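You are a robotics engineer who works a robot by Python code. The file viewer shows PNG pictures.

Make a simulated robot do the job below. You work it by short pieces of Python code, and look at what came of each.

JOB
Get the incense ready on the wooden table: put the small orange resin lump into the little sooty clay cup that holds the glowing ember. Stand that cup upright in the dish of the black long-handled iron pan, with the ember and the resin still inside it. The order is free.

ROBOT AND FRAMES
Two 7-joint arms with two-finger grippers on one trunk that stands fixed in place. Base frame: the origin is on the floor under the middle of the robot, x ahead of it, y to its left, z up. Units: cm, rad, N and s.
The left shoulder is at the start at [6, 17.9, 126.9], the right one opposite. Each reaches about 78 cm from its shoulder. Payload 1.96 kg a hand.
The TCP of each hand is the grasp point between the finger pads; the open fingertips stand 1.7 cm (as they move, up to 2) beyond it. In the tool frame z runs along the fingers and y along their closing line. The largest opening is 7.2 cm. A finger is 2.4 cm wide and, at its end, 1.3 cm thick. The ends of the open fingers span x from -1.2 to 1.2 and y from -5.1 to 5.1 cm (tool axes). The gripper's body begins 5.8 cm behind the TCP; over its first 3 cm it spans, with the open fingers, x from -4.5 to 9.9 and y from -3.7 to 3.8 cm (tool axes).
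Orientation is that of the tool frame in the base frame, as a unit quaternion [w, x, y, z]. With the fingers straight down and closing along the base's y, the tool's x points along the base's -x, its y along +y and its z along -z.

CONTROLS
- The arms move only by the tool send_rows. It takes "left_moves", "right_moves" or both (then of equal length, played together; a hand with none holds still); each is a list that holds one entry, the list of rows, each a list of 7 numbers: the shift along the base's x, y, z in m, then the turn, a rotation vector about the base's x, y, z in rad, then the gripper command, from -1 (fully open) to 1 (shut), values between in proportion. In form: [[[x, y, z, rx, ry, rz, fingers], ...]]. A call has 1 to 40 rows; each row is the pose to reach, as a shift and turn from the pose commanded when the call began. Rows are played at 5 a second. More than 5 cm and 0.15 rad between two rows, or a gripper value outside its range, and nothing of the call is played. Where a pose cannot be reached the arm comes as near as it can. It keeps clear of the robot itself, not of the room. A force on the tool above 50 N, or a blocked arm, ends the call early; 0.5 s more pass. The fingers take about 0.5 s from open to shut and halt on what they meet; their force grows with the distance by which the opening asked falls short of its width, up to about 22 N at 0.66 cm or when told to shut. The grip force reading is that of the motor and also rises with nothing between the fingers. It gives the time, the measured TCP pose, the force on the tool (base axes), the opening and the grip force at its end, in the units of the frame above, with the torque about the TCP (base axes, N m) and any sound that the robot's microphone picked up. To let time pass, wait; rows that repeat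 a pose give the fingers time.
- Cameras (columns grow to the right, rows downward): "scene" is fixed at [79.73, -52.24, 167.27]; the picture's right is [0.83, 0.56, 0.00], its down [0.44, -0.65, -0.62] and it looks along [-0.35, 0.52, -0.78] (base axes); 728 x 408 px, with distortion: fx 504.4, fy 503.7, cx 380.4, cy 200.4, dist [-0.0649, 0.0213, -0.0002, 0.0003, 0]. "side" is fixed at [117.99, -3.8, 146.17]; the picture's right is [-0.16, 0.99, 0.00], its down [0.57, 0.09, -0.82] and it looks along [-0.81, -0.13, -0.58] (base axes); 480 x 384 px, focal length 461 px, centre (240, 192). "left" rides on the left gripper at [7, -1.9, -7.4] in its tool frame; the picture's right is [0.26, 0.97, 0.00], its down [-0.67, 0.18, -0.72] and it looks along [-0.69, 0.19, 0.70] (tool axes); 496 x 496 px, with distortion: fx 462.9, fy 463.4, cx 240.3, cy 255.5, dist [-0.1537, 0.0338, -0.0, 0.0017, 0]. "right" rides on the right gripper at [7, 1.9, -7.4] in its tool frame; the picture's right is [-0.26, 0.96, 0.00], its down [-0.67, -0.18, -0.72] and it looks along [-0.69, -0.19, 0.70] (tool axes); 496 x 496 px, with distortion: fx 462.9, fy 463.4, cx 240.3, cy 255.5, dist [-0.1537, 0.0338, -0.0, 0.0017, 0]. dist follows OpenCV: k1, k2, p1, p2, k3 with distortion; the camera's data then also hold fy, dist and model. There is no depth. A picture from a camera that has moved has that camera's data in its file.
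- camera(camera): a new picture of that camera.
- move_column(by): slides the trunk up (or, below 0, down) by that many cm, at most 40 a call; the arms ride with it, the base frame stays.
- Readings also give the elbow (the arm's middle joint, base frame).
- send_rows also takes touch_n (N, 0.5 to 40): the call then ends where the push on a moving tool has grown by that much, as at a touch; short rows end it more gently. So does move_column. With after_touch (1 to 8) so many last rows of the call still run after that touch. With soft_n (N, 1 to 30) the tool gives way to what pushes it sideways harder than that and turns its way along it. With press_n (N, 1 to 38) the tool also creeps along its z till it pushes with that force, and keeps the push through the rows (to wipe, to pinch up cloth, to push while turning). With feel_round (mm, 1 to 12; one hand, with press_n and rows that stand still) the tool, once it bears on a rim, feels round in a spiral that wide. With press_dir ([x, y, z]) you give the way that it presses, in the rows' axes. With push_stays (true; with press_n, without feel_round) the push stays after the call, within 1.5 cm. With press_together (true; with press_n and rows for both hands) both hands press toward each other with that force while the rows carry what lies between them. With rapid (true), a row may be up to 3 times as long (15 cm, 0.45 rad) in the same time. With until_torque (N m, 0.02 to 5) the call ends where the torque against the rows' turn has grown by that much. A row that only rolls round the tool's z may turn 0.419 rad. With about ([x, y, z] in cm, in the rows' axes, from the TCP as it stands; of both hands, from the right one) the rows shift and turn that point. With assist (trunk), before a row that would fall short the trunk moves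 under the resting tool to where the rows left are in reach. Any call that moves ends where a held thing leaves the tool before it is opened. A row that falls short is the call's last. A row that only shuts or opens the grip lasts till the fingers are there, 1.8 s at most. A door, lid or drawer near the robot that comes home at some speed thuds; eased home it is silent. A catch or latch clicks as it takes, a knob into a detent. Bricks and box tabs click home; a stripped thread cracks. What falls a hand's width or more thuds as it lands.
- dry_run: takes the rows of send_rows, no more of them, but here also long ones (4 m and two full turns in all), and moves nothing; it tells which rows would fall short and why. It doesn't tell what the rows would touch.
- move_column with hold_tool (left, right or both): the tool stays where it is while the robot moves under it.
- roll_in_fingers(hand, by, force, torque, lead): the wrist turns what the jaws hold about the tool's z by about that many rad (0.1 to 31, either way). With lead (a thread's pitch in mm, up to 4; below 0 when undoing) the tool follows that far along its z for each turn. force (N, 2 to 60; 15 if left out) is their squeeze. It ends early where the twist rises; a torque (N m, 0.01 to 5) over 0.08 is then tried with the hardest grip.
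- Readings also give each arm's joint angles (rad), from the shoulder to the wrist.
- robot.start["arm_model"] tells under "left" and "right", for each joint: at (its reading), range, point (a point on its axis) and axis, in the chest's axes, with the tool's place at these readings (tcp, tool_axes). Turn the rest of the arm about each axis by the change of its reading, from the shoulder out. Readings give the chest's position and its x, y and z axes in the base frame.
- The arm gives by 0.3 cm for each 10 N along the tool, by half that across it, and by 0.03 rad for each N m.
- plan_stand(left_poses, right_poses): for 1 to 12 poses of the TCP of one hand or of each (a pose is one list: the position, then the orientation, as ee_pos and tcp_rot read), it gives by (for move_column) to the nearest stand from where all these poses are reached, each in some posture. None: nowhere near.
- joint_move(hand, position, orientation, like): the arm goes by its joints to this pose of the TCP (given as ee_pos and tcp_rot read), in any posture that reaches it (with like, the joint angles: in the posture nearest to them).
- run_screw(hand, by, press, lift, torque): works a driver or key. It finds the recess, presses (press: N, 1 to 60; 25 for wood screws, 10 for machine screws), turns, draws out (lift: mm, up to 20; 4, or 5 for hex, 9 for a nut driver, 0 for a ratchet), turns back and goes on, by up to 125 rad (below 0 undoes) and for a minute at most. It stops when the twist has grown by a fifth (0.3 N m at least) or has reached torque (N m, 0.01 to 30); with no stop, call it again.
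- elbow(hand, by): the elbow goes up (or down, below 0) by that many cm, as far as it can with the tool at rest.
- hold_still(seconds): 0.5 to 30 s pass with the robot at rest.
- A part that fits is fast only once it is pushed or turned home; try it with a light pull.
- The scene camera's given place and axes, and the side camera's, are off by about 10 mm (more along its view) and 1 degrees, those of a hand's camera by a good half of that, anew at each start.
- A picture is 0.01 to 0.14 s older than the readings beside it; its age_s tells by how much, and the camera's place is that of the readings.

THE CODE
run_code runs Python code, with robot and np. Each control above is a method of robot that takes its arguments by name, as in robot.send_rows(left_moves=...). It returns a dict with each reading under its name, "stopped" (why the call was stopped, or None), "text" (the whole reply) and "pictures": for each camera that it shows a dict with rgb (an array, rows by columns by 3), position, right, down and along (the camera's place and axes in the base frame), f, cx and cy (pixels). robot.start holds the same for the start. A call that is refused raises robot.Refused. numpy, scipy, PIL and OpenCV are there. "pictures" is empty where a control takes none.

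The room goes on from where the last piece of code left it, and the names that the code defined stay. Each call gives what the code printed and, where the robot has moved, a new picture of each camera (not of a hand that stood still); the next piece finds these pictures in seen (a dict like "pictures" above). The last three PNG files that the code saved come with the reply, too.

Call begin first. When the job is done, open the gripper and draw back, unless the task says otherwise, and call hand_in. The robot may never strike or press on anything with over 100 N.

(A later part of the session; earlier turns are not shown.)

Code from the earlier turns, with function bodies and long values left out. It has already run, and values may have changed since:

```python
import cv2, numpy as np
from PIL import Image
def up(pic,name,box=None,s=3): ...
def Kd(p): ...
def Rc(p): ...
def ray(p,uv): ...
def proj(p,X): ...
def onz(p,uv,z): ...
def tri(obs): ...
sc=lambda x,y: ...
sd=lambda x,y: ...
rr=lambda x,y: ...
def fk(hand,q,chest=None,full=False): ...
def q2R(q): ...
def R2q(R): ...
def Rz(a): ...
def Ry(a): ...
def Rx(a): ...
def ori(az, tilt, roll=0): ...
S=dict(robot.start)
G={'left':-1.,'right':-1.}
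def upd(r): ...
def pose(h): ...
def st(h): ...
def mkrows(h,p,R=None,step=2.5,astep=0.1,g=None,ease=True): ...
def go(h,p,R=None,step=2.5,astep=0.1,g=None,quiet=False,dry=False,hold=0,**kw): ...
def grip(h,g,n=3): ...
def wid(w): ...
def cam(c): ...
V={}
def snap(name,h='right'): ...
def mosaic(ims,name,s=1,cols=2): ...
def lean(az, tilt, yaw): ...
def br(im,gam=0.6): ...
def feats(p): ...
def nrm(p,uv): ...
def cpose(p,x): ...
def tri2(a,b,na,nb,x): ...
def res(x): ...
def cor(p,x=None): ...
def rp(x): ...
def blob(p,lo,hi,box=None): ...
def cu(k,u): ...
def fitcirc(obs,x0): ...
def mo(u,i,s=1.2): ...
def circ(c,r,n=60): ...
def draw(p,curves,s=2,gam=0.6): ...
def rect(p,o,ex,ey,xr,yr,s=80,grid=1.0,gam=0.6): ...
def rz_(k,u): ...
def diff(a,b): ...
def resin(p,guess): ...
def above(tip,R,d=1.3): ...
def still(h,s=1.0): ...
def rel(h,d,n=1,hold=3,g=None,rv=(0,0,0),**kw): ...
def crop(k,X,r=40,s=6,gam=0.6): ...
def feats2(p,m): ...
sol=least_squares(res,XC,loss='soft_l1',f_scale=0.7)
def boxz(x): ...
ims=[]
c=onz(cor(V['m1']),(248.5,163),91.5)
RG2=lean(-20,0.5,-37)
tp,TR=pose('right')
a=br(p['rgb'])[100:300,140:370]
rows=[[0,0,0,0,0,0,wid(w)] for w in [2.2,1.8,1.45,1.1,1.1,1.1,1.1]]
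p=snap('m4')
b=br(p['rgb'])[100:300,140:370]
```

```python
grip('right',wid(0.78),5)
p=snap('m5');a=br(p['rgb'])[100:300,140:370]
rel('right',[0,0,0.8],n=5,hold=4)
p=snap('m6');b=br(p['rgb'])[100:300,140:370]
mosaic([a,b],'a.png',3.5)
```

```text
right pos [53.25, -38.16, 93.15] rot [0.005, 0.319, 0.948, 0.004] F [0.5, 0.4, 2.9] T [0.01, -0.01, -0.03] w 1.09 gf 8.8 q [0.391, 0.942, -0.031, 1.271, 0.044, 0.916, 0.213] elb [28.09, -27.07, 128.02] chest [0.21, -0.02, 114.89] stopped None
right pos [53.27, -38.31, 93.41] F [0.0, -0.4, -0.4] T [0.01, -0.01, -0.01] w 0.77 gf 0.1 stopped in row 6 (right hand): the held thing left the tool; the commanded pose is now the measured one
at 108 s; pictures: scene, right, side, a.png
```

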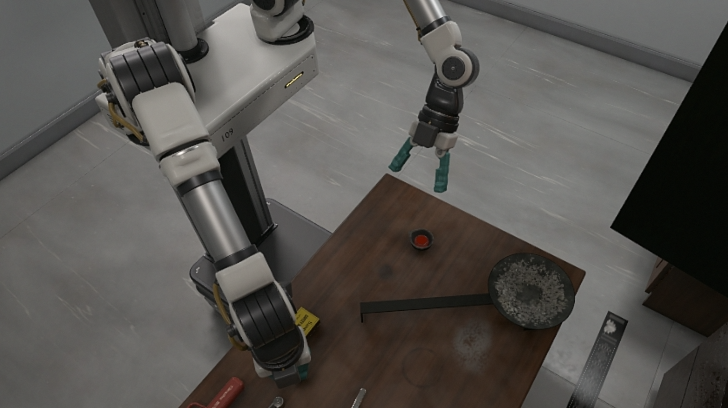

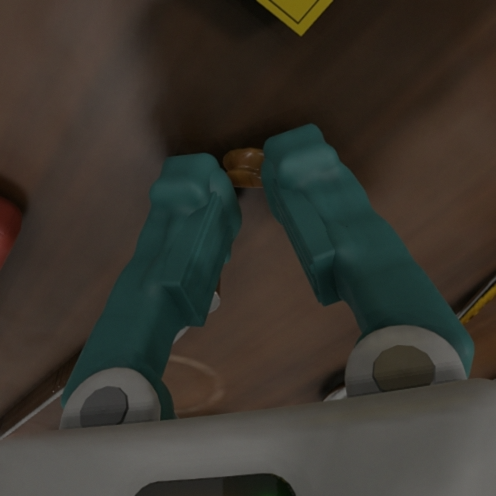

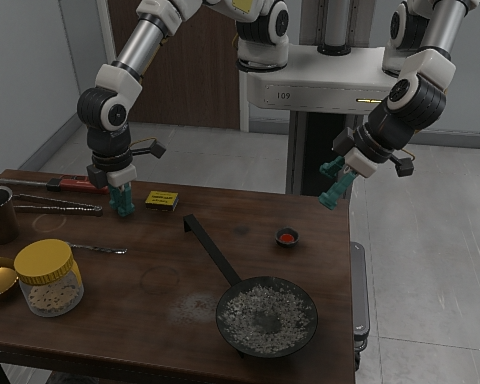

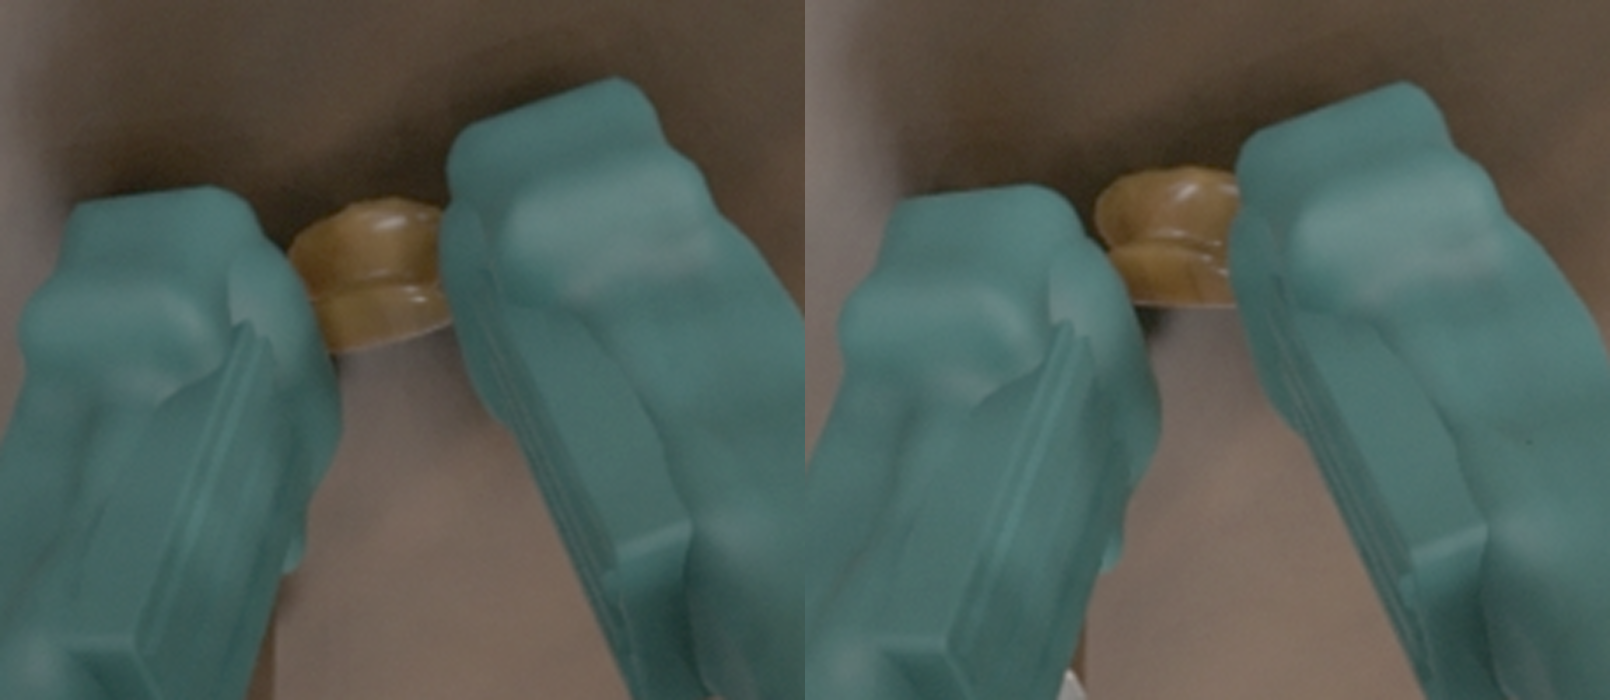

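```python
rel('right',[0,0,0.5],n=2,hold=3,g=wid(2.6))
go('right',[53.2,-38.1,97],None)
snap('m7')
go('right',[52,-22,103],lean(0,8,0),g=wid(1.2))
go('right',[54,-10,99.5],lean(0,8,12))
p=snap('L3','left');tp,TR=pose('right')
a=rect(p,tp+1.3*TR[:,1],TR[:,0],TR[:,2],(-3,3),(-6,3.5),s=100)
b=rect(p,tp,TR[:,0],TR[:,2],(-7,7),(-14,3.5),s=54.3)[:950]
Image.fromarray(np.hstack([a,b])).save('a.png')
```

```text
right pos [53.3, -38.26, 93.98] F [0.1, -1.0, -1.1] T [0.04, 0.03, -0.01] w 2.52 gf 0.1 None
right pos [53.3, -38.21, 95.58] rot [0.006, 0.319, 0.948, 0.002] F [0.0, -0.1, 0.1] T [0.01, 0.0, 0.0] w 2.52 gf 0.0 q [0.384, 0.887, -0.037, 1.281, 0.04, 0.96, 0.216] elb [27.11, -26.72, 129.27] chest [0.24, -0.05, 114.89] stopped None
time_s: 109.9
left_ee_pos: [52.11, -0.08, 101.09]
left_tcp_rot: [0.211, 0.675, 0.674, -0.21]
left_force: [0.6, -0.1, -0.1]
left_ft_torque: [0.0, -0.04, 0.02]
left_grip_width: 7.24
left_finger_force: 0.1
left_joint angles: [0.127, 0.721, 0.38, 1.566, 0.476, 0.846, -1.731]
left_elbow: [26.04, 19.5, 133.28]
right_ee_pos: [53.3, -38.21, 95.58]
right_tcp_rot: [0.006, 0.319, 0.948, 0.002]
right_force: [0.0, -0.1, 0.1]
right_ft_torque: [0.01, 0.0, 0.0]
right_grip_width: 2.52
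right_finger_force: 0.0
right_joint angles: [0.384, 0.887, -0.037, 1.281, 0.04, 0.96, 0.216]
right_elbow: [27.11, -26.72, 129.27]
right hand out of reach, approached as far as the arm can: row 2 (row 2: joint 6 at its end (1 is at the shoulder); short by 1.4 cm and 0.0 rad)
right joints allow a turn about the tool's z of: [2.793, -3.316]
trunk travel left (down, up): [-69.4, 29.6]
chest position: [0.24, -0.05, 114.89]
chest axes: [[1.0, 0.0, -0.0026], [0.0, 1.0, 0.0008], [0.0026, -0.0008, 1.0]]
right pos [51.96, -21.85, 103.03] rot [0.069, 0.001, 0.998, 0.001] F [0.3, 0.8, 0.4] T [-0.01, -0.01, 0.03] w 1.15 gf 0.1 q [0.202, 0.492, 0.134, 1.698, -0.068, 0.813, -0.044] elb [21.58, -20.72, 137.21] chest [0.3, -0.1, 114.95] stopped None
right pos [53.99, -10.19, 99.49] rot [0.07, -0.105, 0.992, -0.006] F [0.3, -0.2, -0.4] T [0.06, 0.02, -0.04] w 1.15 gf 0.0 q [-0.044, 0.642, 0.166, 1.59, -0.175, 0.78, 0.073] elb [25.13, -16.59, 134.78] chest [0.32, -0.06, 114.95] stopped None
at 115 s; pictures: scene, right, side, a.png
```

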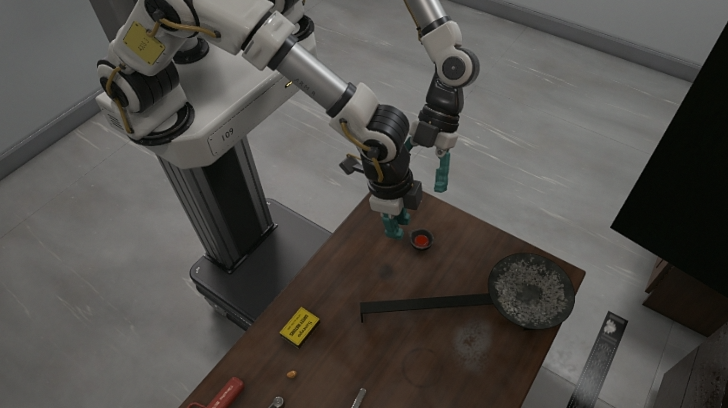

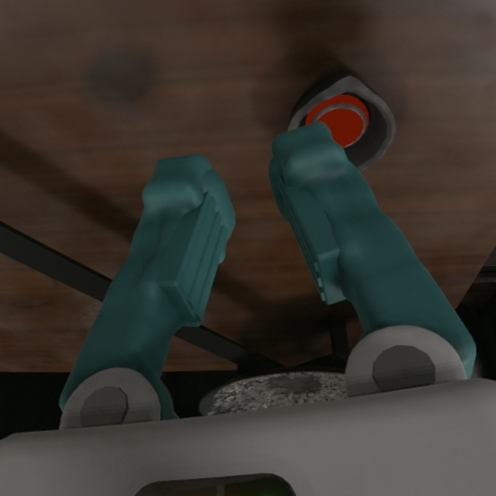

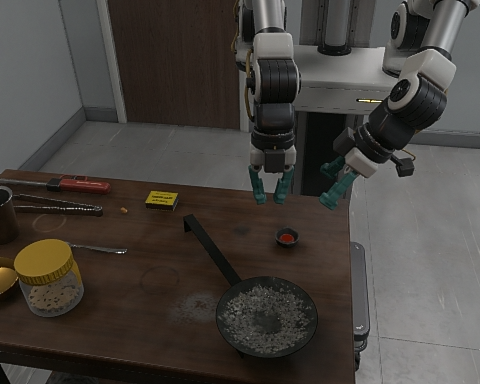

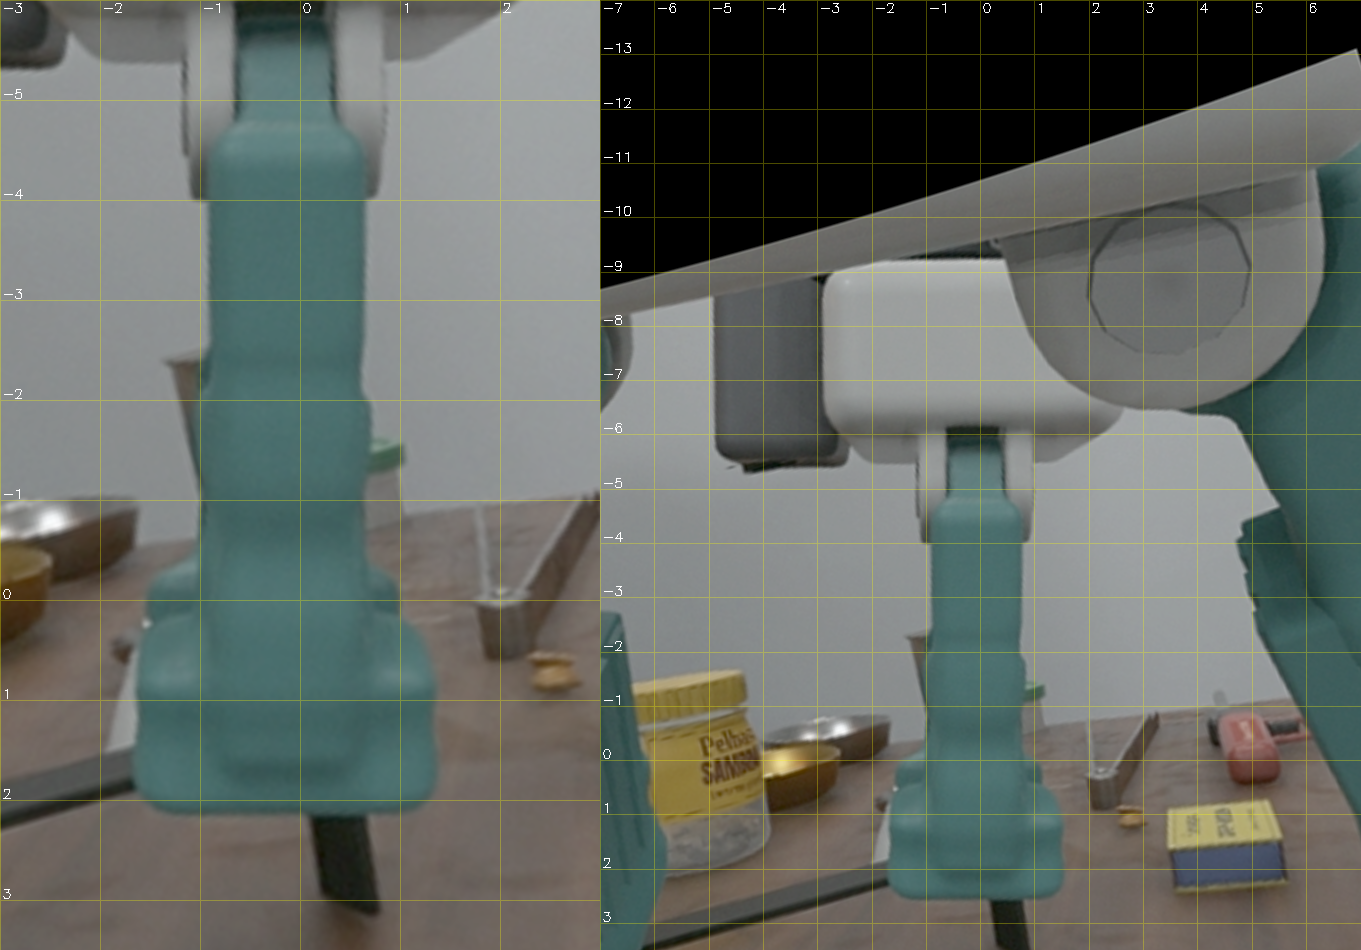

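```python
r=upd(robot.move_column(by=4))
go('right',[51,-14,95],lean(0,0,90),g=wid(1.2))
def zfk(): 
    return fk('right',S['right_joint angles'],S['chest position'])[0]
for w in [1.2,2.6,0.6]:
    go('right',[51,-14,93.8],lean(0,0,90),g=wid(w),hold=3,quiet=True)
    rows=[[0,0,-0.0012*(i+1),0,0,0,wid(w)] for i in range(14)]
    r=upd(robot.send_rows(right_moves=[rows],touch_n=3)); print(w,r['stopped'])
    still('right'); print('   fk',zfk(),S['right_joint angles'])
    rel('right',[0,0,-0.15],hold=4);print('   fk',zfk(),S['right_joint angles'])
    if w==1.2: snap('L4','left');tp,TR=pose('right')
    rel('right',[0,0,0.9],hold=1)
Image.fromarray(rect(V['L4'],tp,TR[:,1],TR[:,2],(-4,4),(-3,4),s=120)).save('a.png')
```

```text
right pos [51.02, -13.87, 95.05] rot [0.0, 0.709, -0.705, 0.0] F [0.3, 0.0, -1.0] T [0.02, 0.0, -0.01] w 1.15 gf 0.1 q [0.244, 0.848, 0.429, 1.63, -0.466, 0.764, -1.178] elb [27.7, -22.05, 134.57] chest [0.35, -0.06, 118.93] stopped None
1.2 stopped in row 11 (right hand): the force on the tool changed by as much as was asked; the commanded pose now lies on the row's line, as far along as the tool got
right pos [51.01, -14.17, 92.78] F [-0.4, 0.3, -0.2] T [0.0, 0.02, -0.01] w 1.15 gf 0.1
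   fk [ 50.885 -14.132  92.964] [0.227, 0.904, 0.403, 1.613, -0.483, 0.724, -1.161]
right pos [51.01, -14.16, 92.77] F [1.2, 0.1, 2.2] T [0.0, -0.02, 0.01] w 1.15 gf 0.0 None
   fk [ 50.847 -14.214  92.922] [0.227, 0.904, 0.401, 1.614, -0.483, 0.723, -1.161]
right pos [50.83, -14.09, 93.59] F [0.3, -0.7, 0.5] T [0.02, -0.04, 0.0] w 1.15 gf 0.1 None
2.6 stopped in row 10 (right hand): the force on the tool changed by as much as was asked; the commanded pose now lies on the row's line, as far along as the tool got
right pos [51.14, -14.17, 92.86] F [-0.3, 0.2, 0.3] T [-0.04, 0.0, -0.02] w 2.57 gf 0.0
   fk [ 51.086 -14.097  93.024] [0.225, 0.908, 0.403, 1.602, -0.48, 0.731, -1.164]
right pos [51.13, -14.17, 92.86] F [0.2, -0.5, 5.4] T [-0.02, -0.01, -0.02] w 2.57 gf 0.7 None
   fk [ 51.026 -14.043  93.014] [0.223, 0.908, 0.403, 1.602, -0.482, 0.73, -1.164]
right pos [51.13, -14.16, 93.62] F [0.7, -0.5, 0.6] T [-0.03, 0.01, 0.0] w 2.57 gf 0.1 None
0.6 stopped in row 12 (right hand): the force on the tool changed by as much as was asked; the commanded pose now lies on the row's line, as far along as the tool got
right pos [50.87, -13.99, 92.76] F [0.1, 0.3, 0.5] T [-0.03, 0.0, -0.04] w 0.51 gf 0.0
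   fk [ 50.862 -13.912  92.867] [0.222, 0.908, 0.403, 1.609, -0.483, 0.726, -1.166]
right pos [50.89, -13.99, 92.75] F [-0.8, 0.9, 5.2] T [-0.01, -0.06, 0.01] w 0.49 gf 0.1 None
   fk [ 50.923 -13.858  92.897] [0.222, 0.909, 0.403, 1.606, -0.483, 0.724, -1.169]
right pos [51.06, -13.85, 93.44] F [0.2, -1.2, 0.6] T [0.03, -0.02, -0.02] w 0.52 gf 0.0 None
at 139 s; pictures: scene, right, left, side, a.png
```

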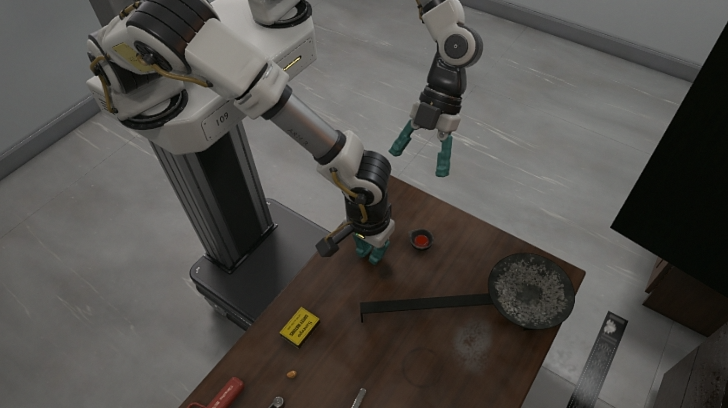

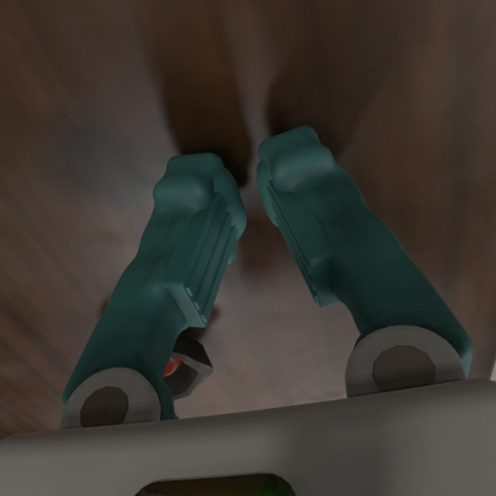

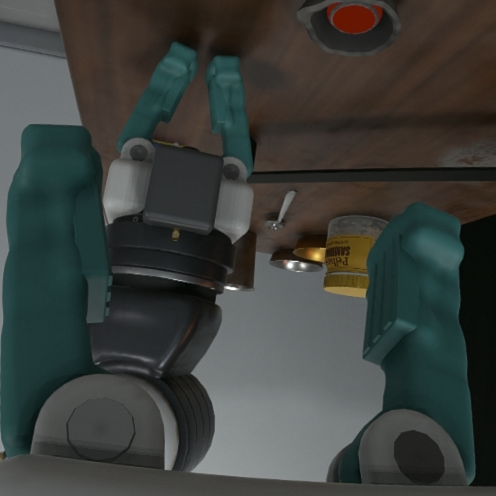

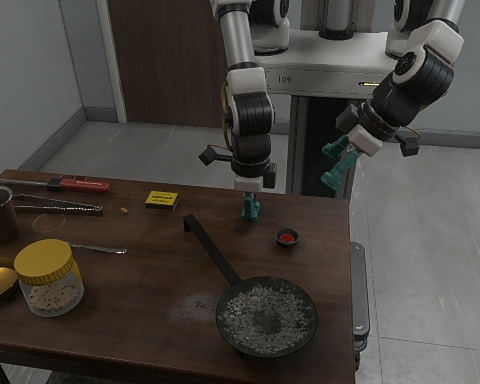

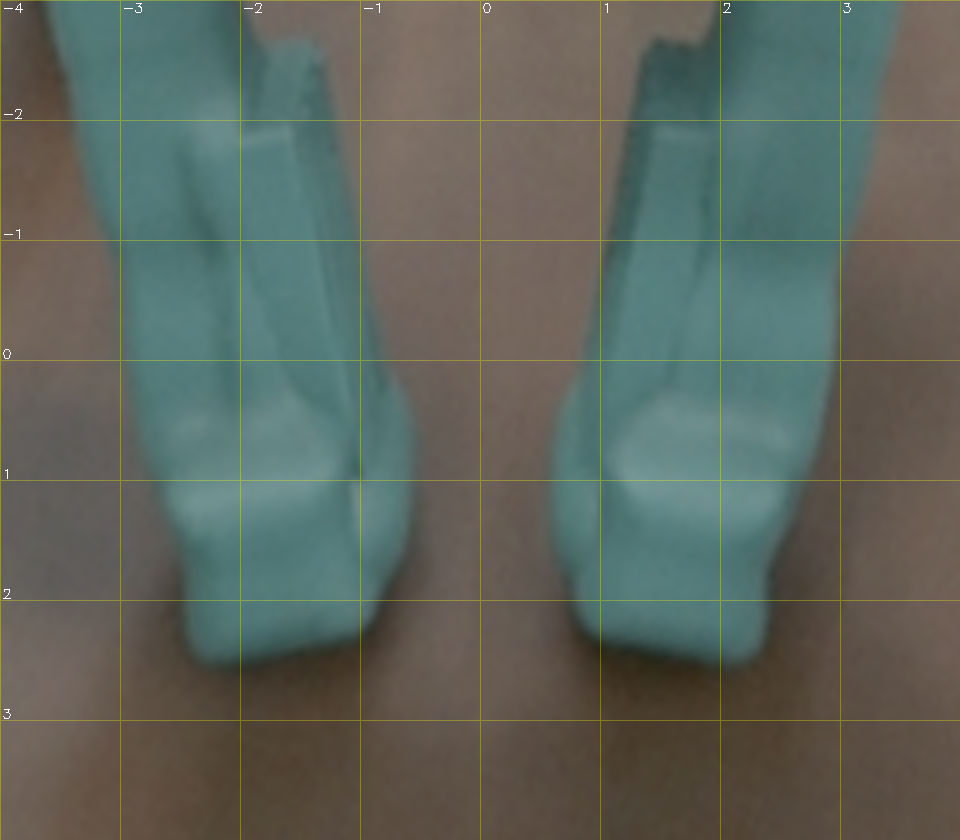

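```python
go('right',[51,-14,101],lean(0,3,90))
go('right',[53,-36,101],lean(-20,2,-10),g=wid(2.1))
go('right',[53.3,-38.2,95],lean(-20,0,-50),hold=2)
p=snap('k0');tp,TR=pose('right')
def aim(k,name='a.png',zt=92.8):
    p=V[k];tp,TR=p['tcp'];c=tp+TR[:,2]*1.2;c[2]-=tp[2]-zt
    Image.fromarray(draw(cor(p),[np.array([c+TR[:,0]*x for x in(-1,1)]),np.array([c+TR[:,1]*y for y in(-1,1)])],4)[320:1100,500:1600]).save(name)
aim('k0')
```

```text
right pos [51.01, -13.99, 100.93] rot [0.021, -0.707, 0.707, -0.02] F [0.0, -0.3, -0.1] T [0.03, 0.03, 0.0] w 0.52 gf 0.1 q [0.286, 0.679, 0.473, 1.7, -0.414, 0.799, -1.196] elb [25.09, -21.61, 137.7] chest [0.22, -0.12, 118.87] stopped None
right pos [53.09, -36.25, 101.01] rot [0.015, 0.09, 0.996, -0.004] F [-0.4, 0.1, -0.3] T [0.0, 0.0, -0.02] w 2.13 gf 0.1 q [0.412, 0.806, 0.058, 1.375, -0.049, 0.927, -0.162] elb [26.26, -26.55, 135.02] chest [0.34, -0.04, 118.81] stopped None
right pos [53.28, -38.22, 95.09] rot [0.001, 0.42, 0.907, -0.002] F [-0.5, -0.4, 0.7] T [0.01, 0.01, 0.01] w 2.13 gf 0.1 q [0.349, 0.99, -0.089, 1.26, 0.094, 0.89, 0.41] elb [28.96, -26.93, 131.08] chest [0.36, -0.04, 118.81] stopped None
at 149 s; pictures: scene, right, side, a.png
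```

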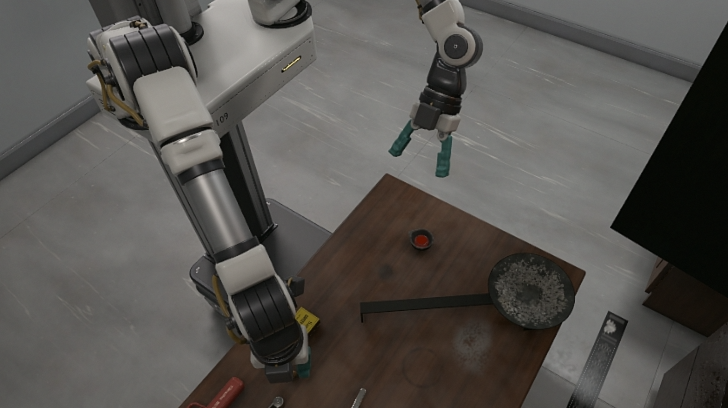

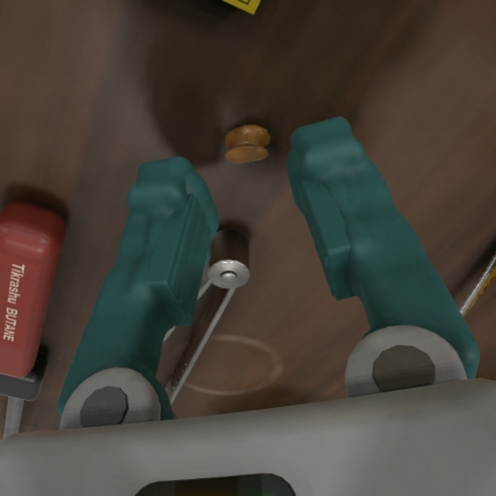

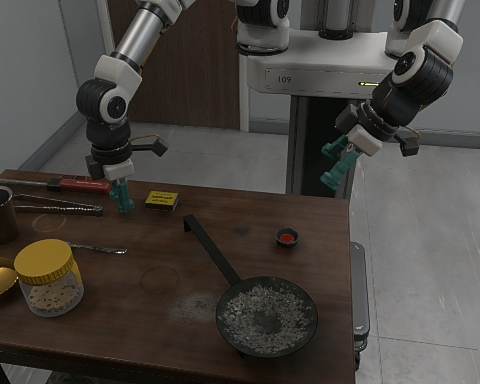

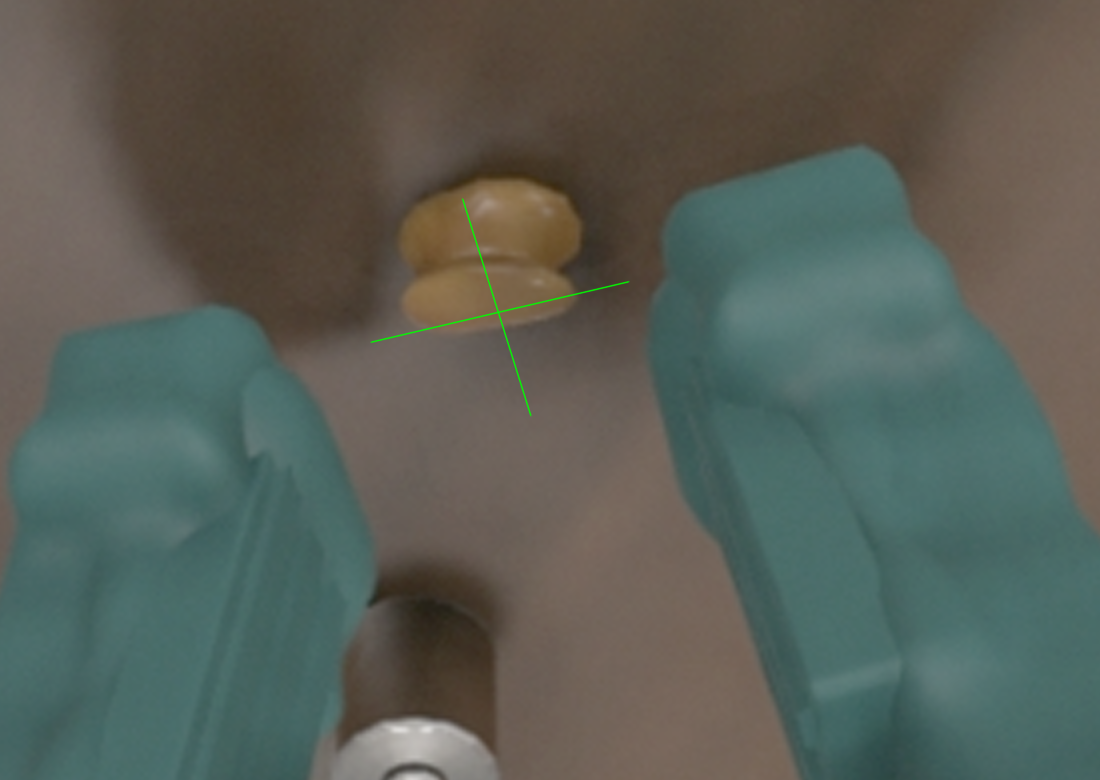

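```python
go('right',[53.2,-38.22,94.0],lean(-20,0,-61),step=0.7,hold=2)
snap('k1');aim('k1')
rows=[[0,0,-0.0012*(i+1),0,0,0,G['right']] for i in range(14)]
r=upd(robot.send_rows(right_moves=[rows],touch_n=3)); print(r['stopped']);still('right')
snap('k2');aim('k2','b.png')
```

```text
right pos [53.03, -38.18, 93.85] rot [0.002, 0.509, 0.861, 0.003] F [-0.1, -0.1, -0.1] T [0.02, 0.0, -0.01] w 2.13 gf 0.0 q [0.332, 1.016, -0.124, 1.255, 0.145, 0.874, 0.579] elb [29.31, -26.53, 130.12] chest [0.34, -0.04, 118.81] stopped None
stopped in row 12 (right hand): the force on the tool changed by as much as was asked; the commanded pose now lies on the row's line, as far along as the tool got
right pos [53.12, -38.09, 92.86] F [-0.9, 0.4, 1.3] T [0.02, -0.01, -0.02] w 2.13 gf 0.3
at 154 s; pictures: scene, right, side, a.png, b.png
```

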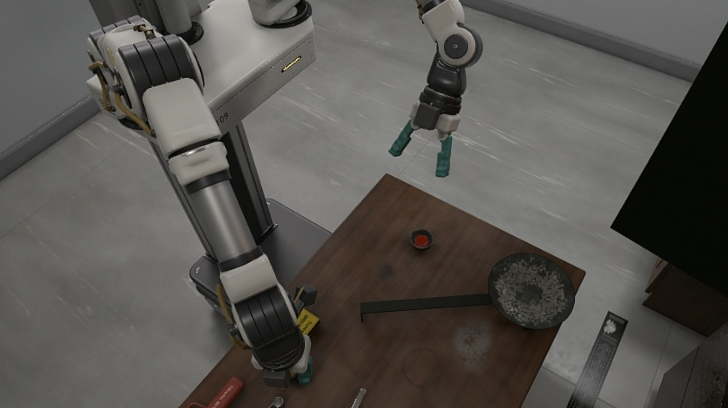

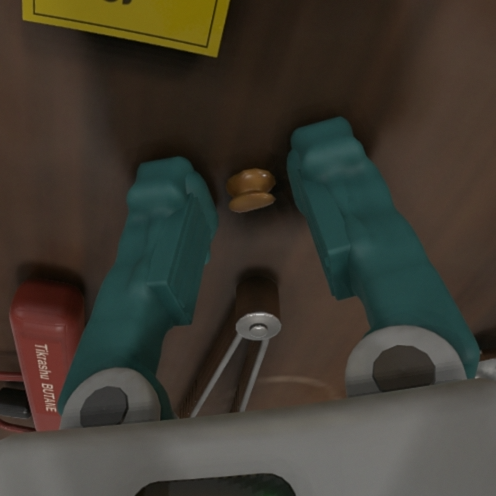

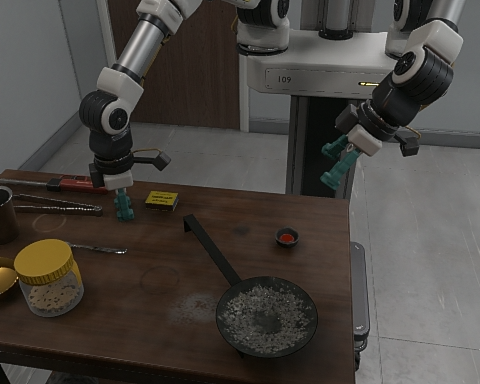

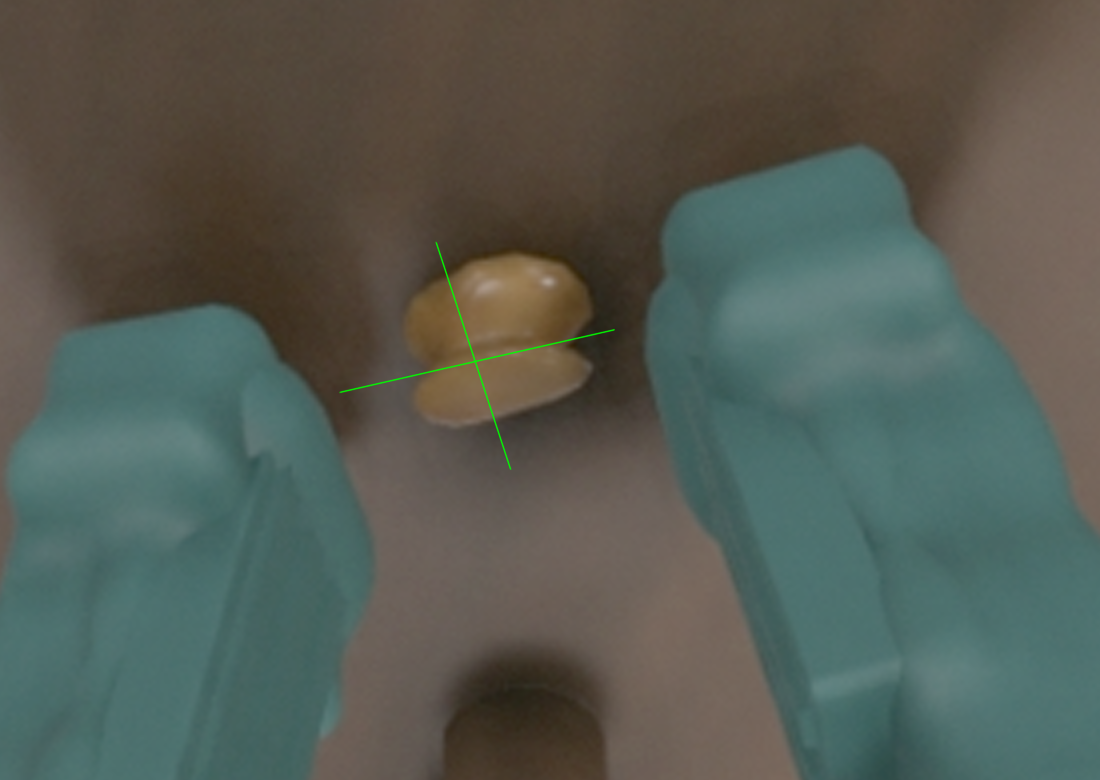

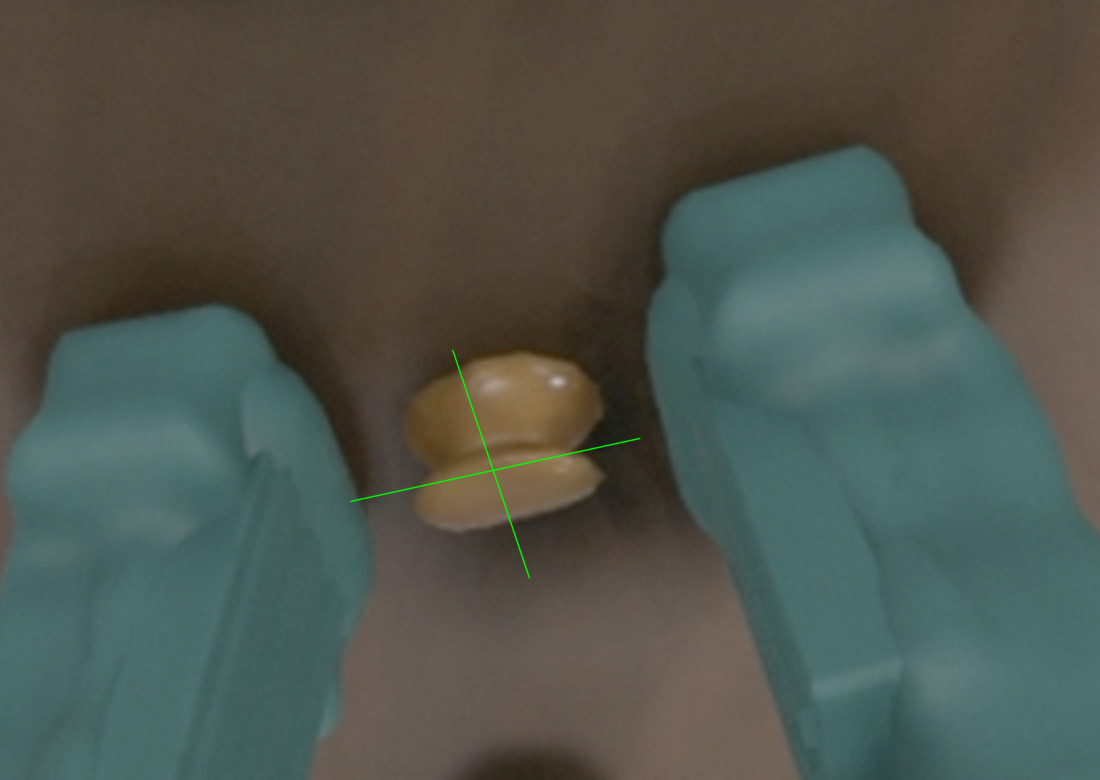

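```python
rel('right',[0,0,-0.2],hold=4)
ims=[br(snap('k3')['rgb'])[100:300,140:370]]
for w in [1.55,1.0]:
    rel('right',[0,0,0],hold=4,g=wid(w)); print(S['right_joint angles'])
    ims.append(br(snap('k4')['rgb'])[100:300,140:370])
mosaic(ims,'a.png',2.6,3)
```

```text
right pos [53.11, -38.1, 92.85] F [0.1, -0.1, 4.8] T [-0.03, 0.06, -0.01] w 2.13 gf 0.1 None
right pos [53.13, -38.16, 92.74] F [-0.8, 0.4, 4.5] T [-0.01, 0.04, -0.02] w 1.49 gf 0.0 None
[0.332, 1.044, -0.124, 1.244, 0.147, 0.859, 0.579]
right pos [53.12, -38.25, 92.92] F [-0.9, 0.9, 4.5] T [0.04, -0.01, 0.01] w 1.39 gf 10.1 None
[0.332, 1.044, -0.124, 1.241, 0.147, 0.862, 0.579]
at 158 s; pictures: scene, right, side, a.png
```

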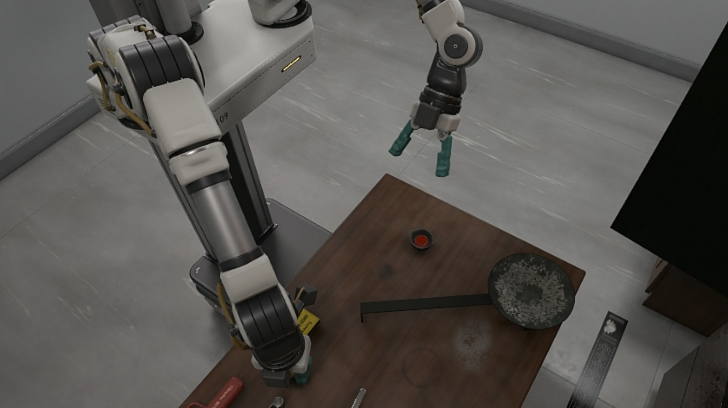

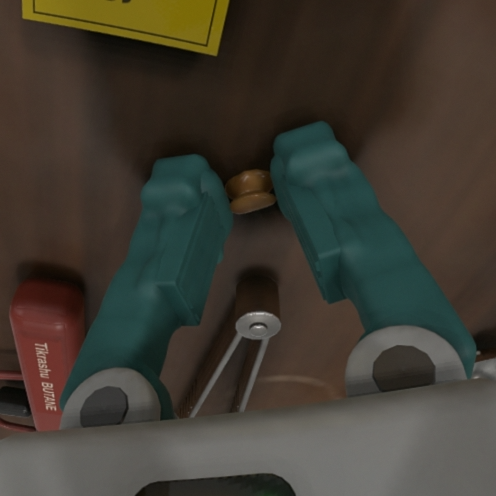

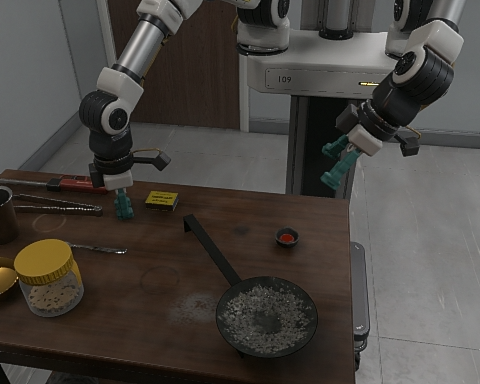

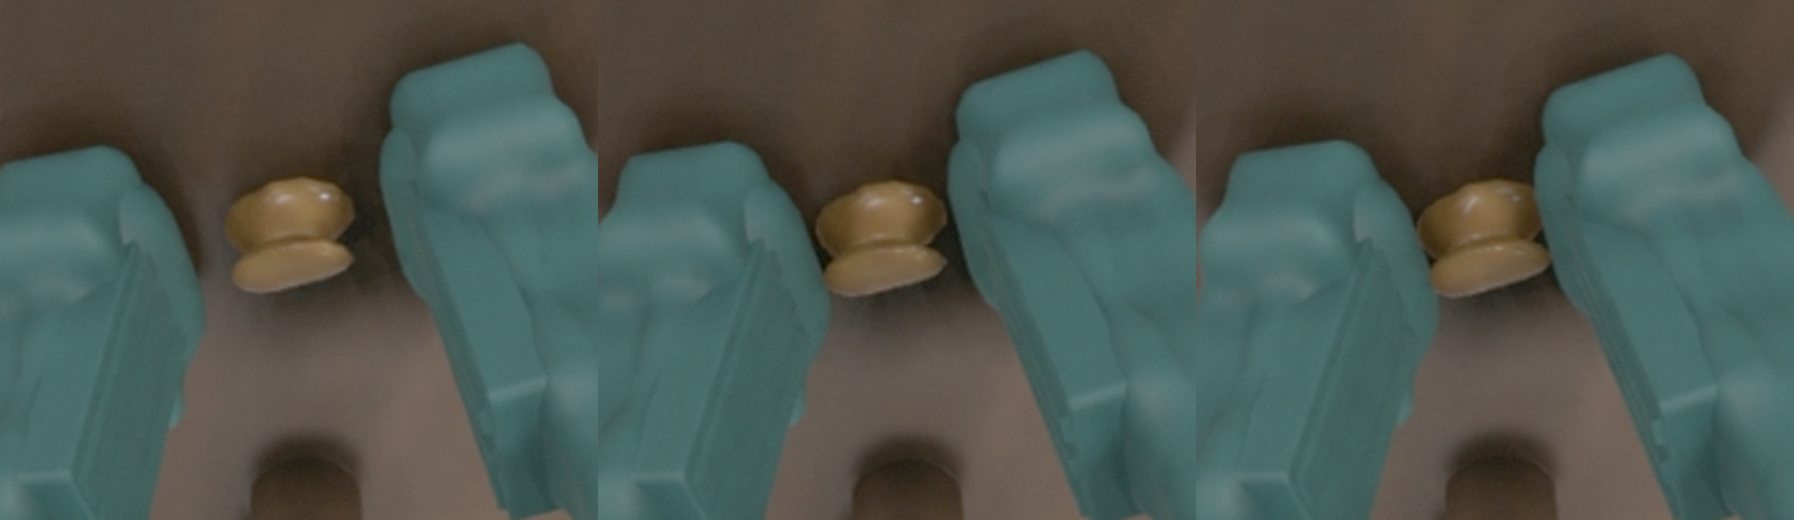

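```python
ims=[]
for d in [0.5,0.8]:
    rel('right',[0,0,d],n=5,hold=5)
    ims.append(br(snap('k5')['rgb'])[100:300,140:370])
    if S['stopped']: break
still('right',2);ims.append(br(snap('k6')['rgb'])[100:300,140:370])
mosaic(ims,'a.png',2.6,3)
```

```text
right pos [53.1, -38.01, 93.18] F [0.2, 0.2, 1.1] T [0.01, -0.01, 0.01] w 0.81 gf 0.5 None
right pos [53.08, -38.07, 93.42] F [-0.6, 0.4, 0.0] T [0.0, 0.01, 0.0] w 1.3 gf 0.1 stopped in row 3 (right hand): the held thing left the tool; the commanded pose is now the measured one
right pos [53.14, -38.02, 93.28] F [-0.1, -0.4, -0.2] T [-0.03, 0.03, 0.0] w 1.0 gf 0.0
at 163 s; pictures: scene, right, side, a.png
```

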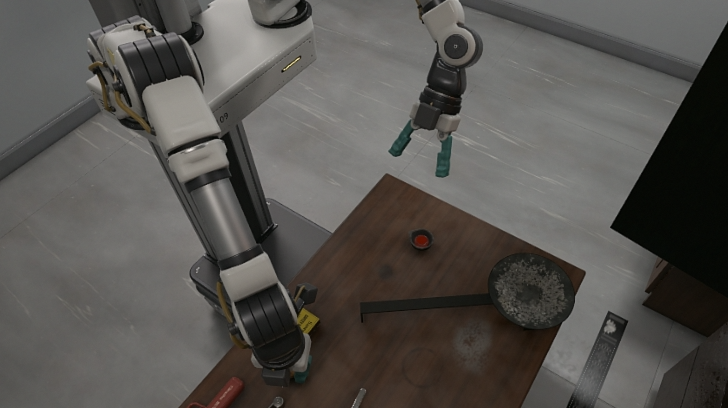

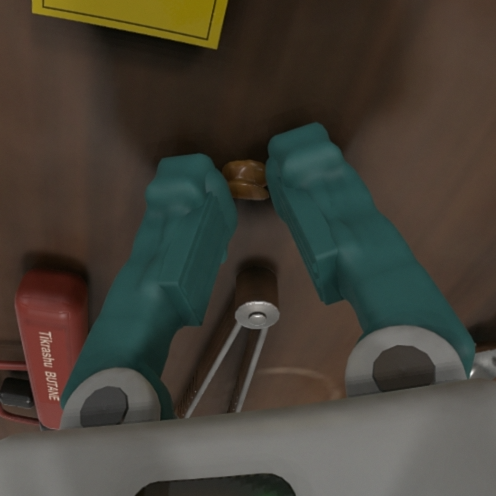

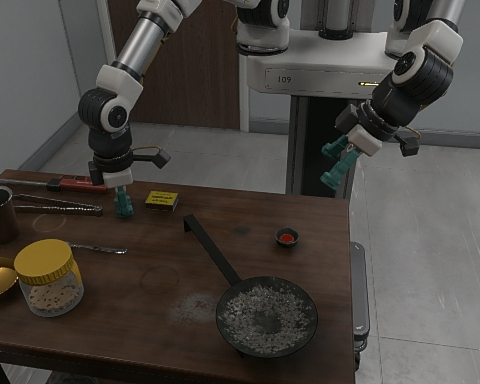

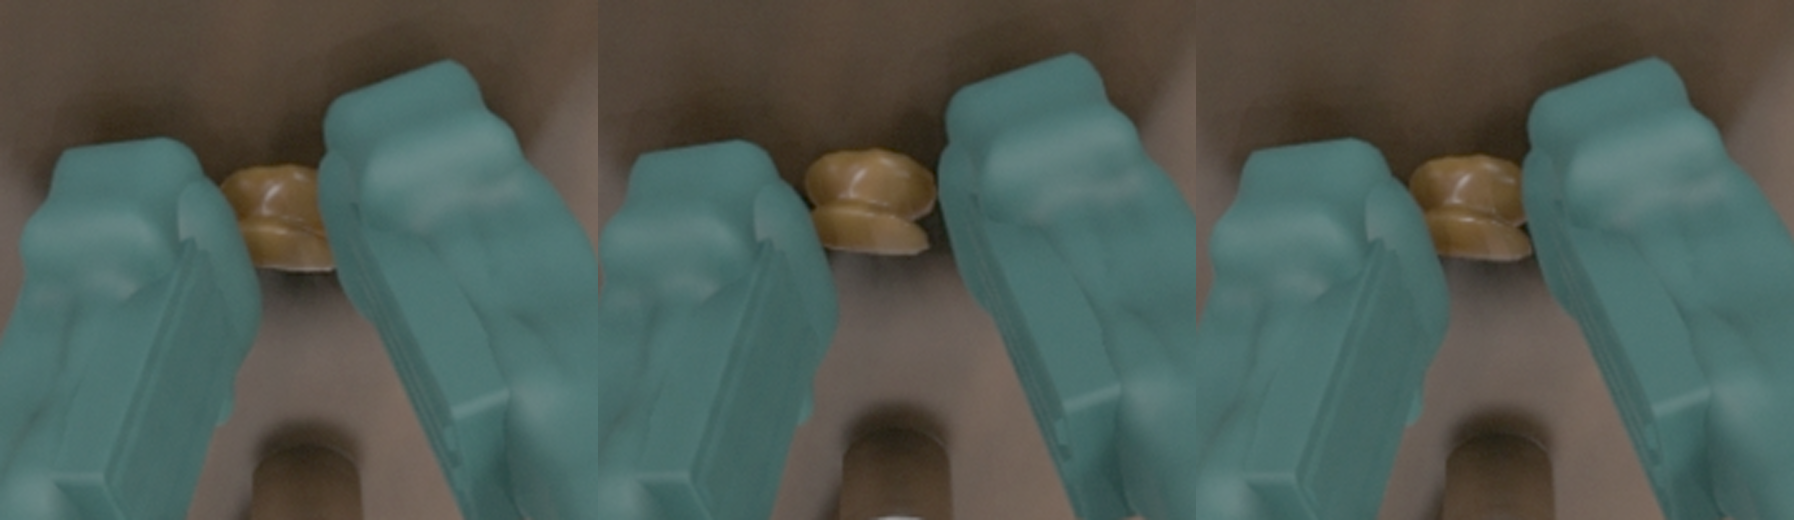

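```python
rel('right',[0,0,1.0],n=3,hold=3,g=wid(2.0))
go('right',[53.1,-38.1,95.5],lean(-20,0,4),hold=2)
def snap(name,h='right'):
    r=upd(robot.camera(camera=h)); p=r['pictures'][h]; p['tcp']=pose(h); V[name]=p; return p
snap('j0');aim('j0')
```

```text
right pos [53.1, -38.08, 94.41] F [-0.4, 0.9, -0.3] T [0.02, 0.0, -0.01] w 1.99 gf 0.0 None
right pos [53.1, -38.08, 95.44] rot [-0.003, -0.035, 0.999, 0.001] F [0.1, -0.4, 0.7] T [-0.03, 0.01, -0.02] w 1.99 gf 0.1 q [0.466, 0.981, 0.096, 1.258, -0.101, 0.909, -0.421] elb [27.93, -28.5, 131.4] chest [0.35, -0.05, 118.81] stopped None
at 168 s; pictures: scene, right, side, a.png
```

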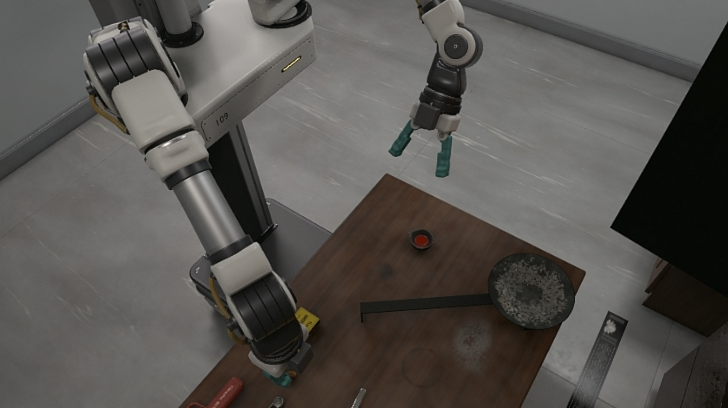

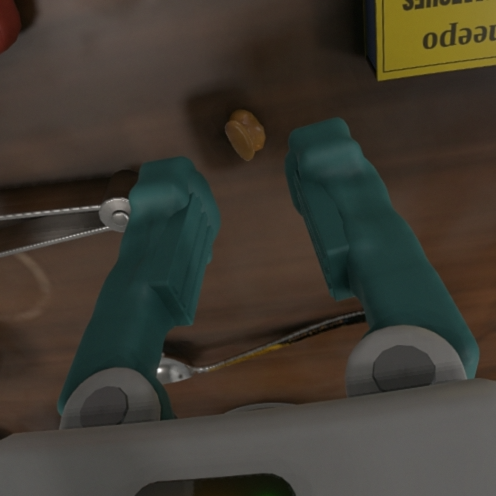

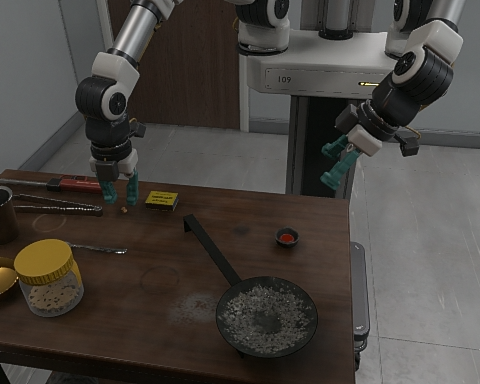

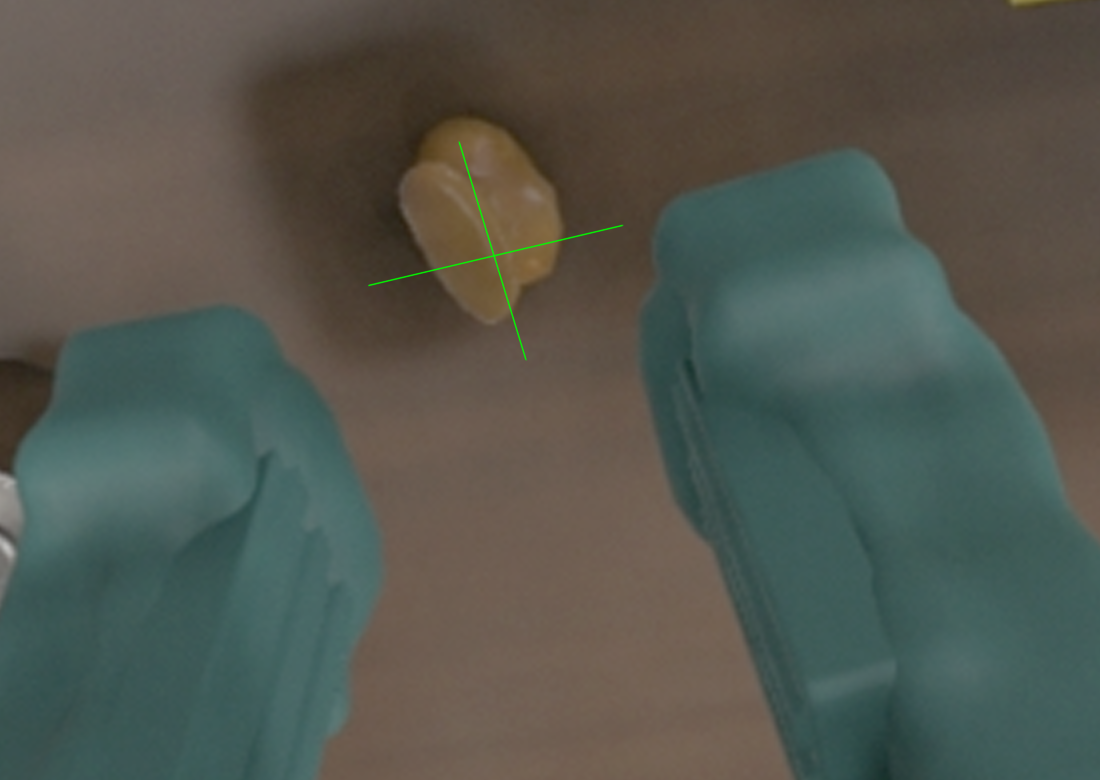

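```python
go('right',[53.1,-38.15,93.8],lean(-20,0,11),step=0.7,hold=2)
rows=[[0,0,-0.0012*(i+1),0,0,0,G['right']] for i in range(14)]
r=upd(robot.send_rows(right_moves=[rows],touch_n=3)); print(r['stopped'])
rel('right',[0,0,-0.3],hold=4)
ims=[br(snap('k3')['rgb'])[100:300,140:370]]
for w in [1.3,0.55]:
    rel('right',[0,0,0],hold=4,g=wid(w)); print(S['right_joint angles'])
    ims.append(br(snap('k4')['rgb'])[100:300,140:370])
mosaic(ims,'a.png',2.6,3)
```

```text
right pos [53.08, -38.05, 93.77] rot [0.002, -0.097, 0.995, -0.001] F [0.7, 1.3, -0.1] T [-0.01, -0.04, 0.03] w 1.99 gf 0.0 q [0.482, 1.016, 0.117, 1.255, -0.131, 0.873, -0.531] elb [28.08, -28.98, 130.19] chest [0.35, -0.05, 118.81] stopped None
stopped in row 11 (right hand): the force on the tool changed by as much as was asked; the commanded pose now lies on the row's line, as far along as the tool got
right pos [53.15, -38.14, 92.94] F [-1.1, -1.5, 7.4] T [0.09, -0.01, -0.01] w 1.95 gf 0.0 None
right pos [53.16, -38.12, 92.79] F [-1.0, -0.6, 6.1] T [0.0, 0.04, 0.01] w 1.24 gf 1.6 None
[0.478, 1.051, 0.115, 1.234, -0.131, 0.862, -0.531]
right pos [53.05, -38.07, 92.83] F [1.0, -0.2, 6.8] T [-0.02, -0.06, 0.0] w 1.03 gf 11.3 None
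[0.48, 1.044, 0.117, 1.243, -0.131, 0.857, -0.531]
at 177 s; pictures: scene, right, side, a.png
```

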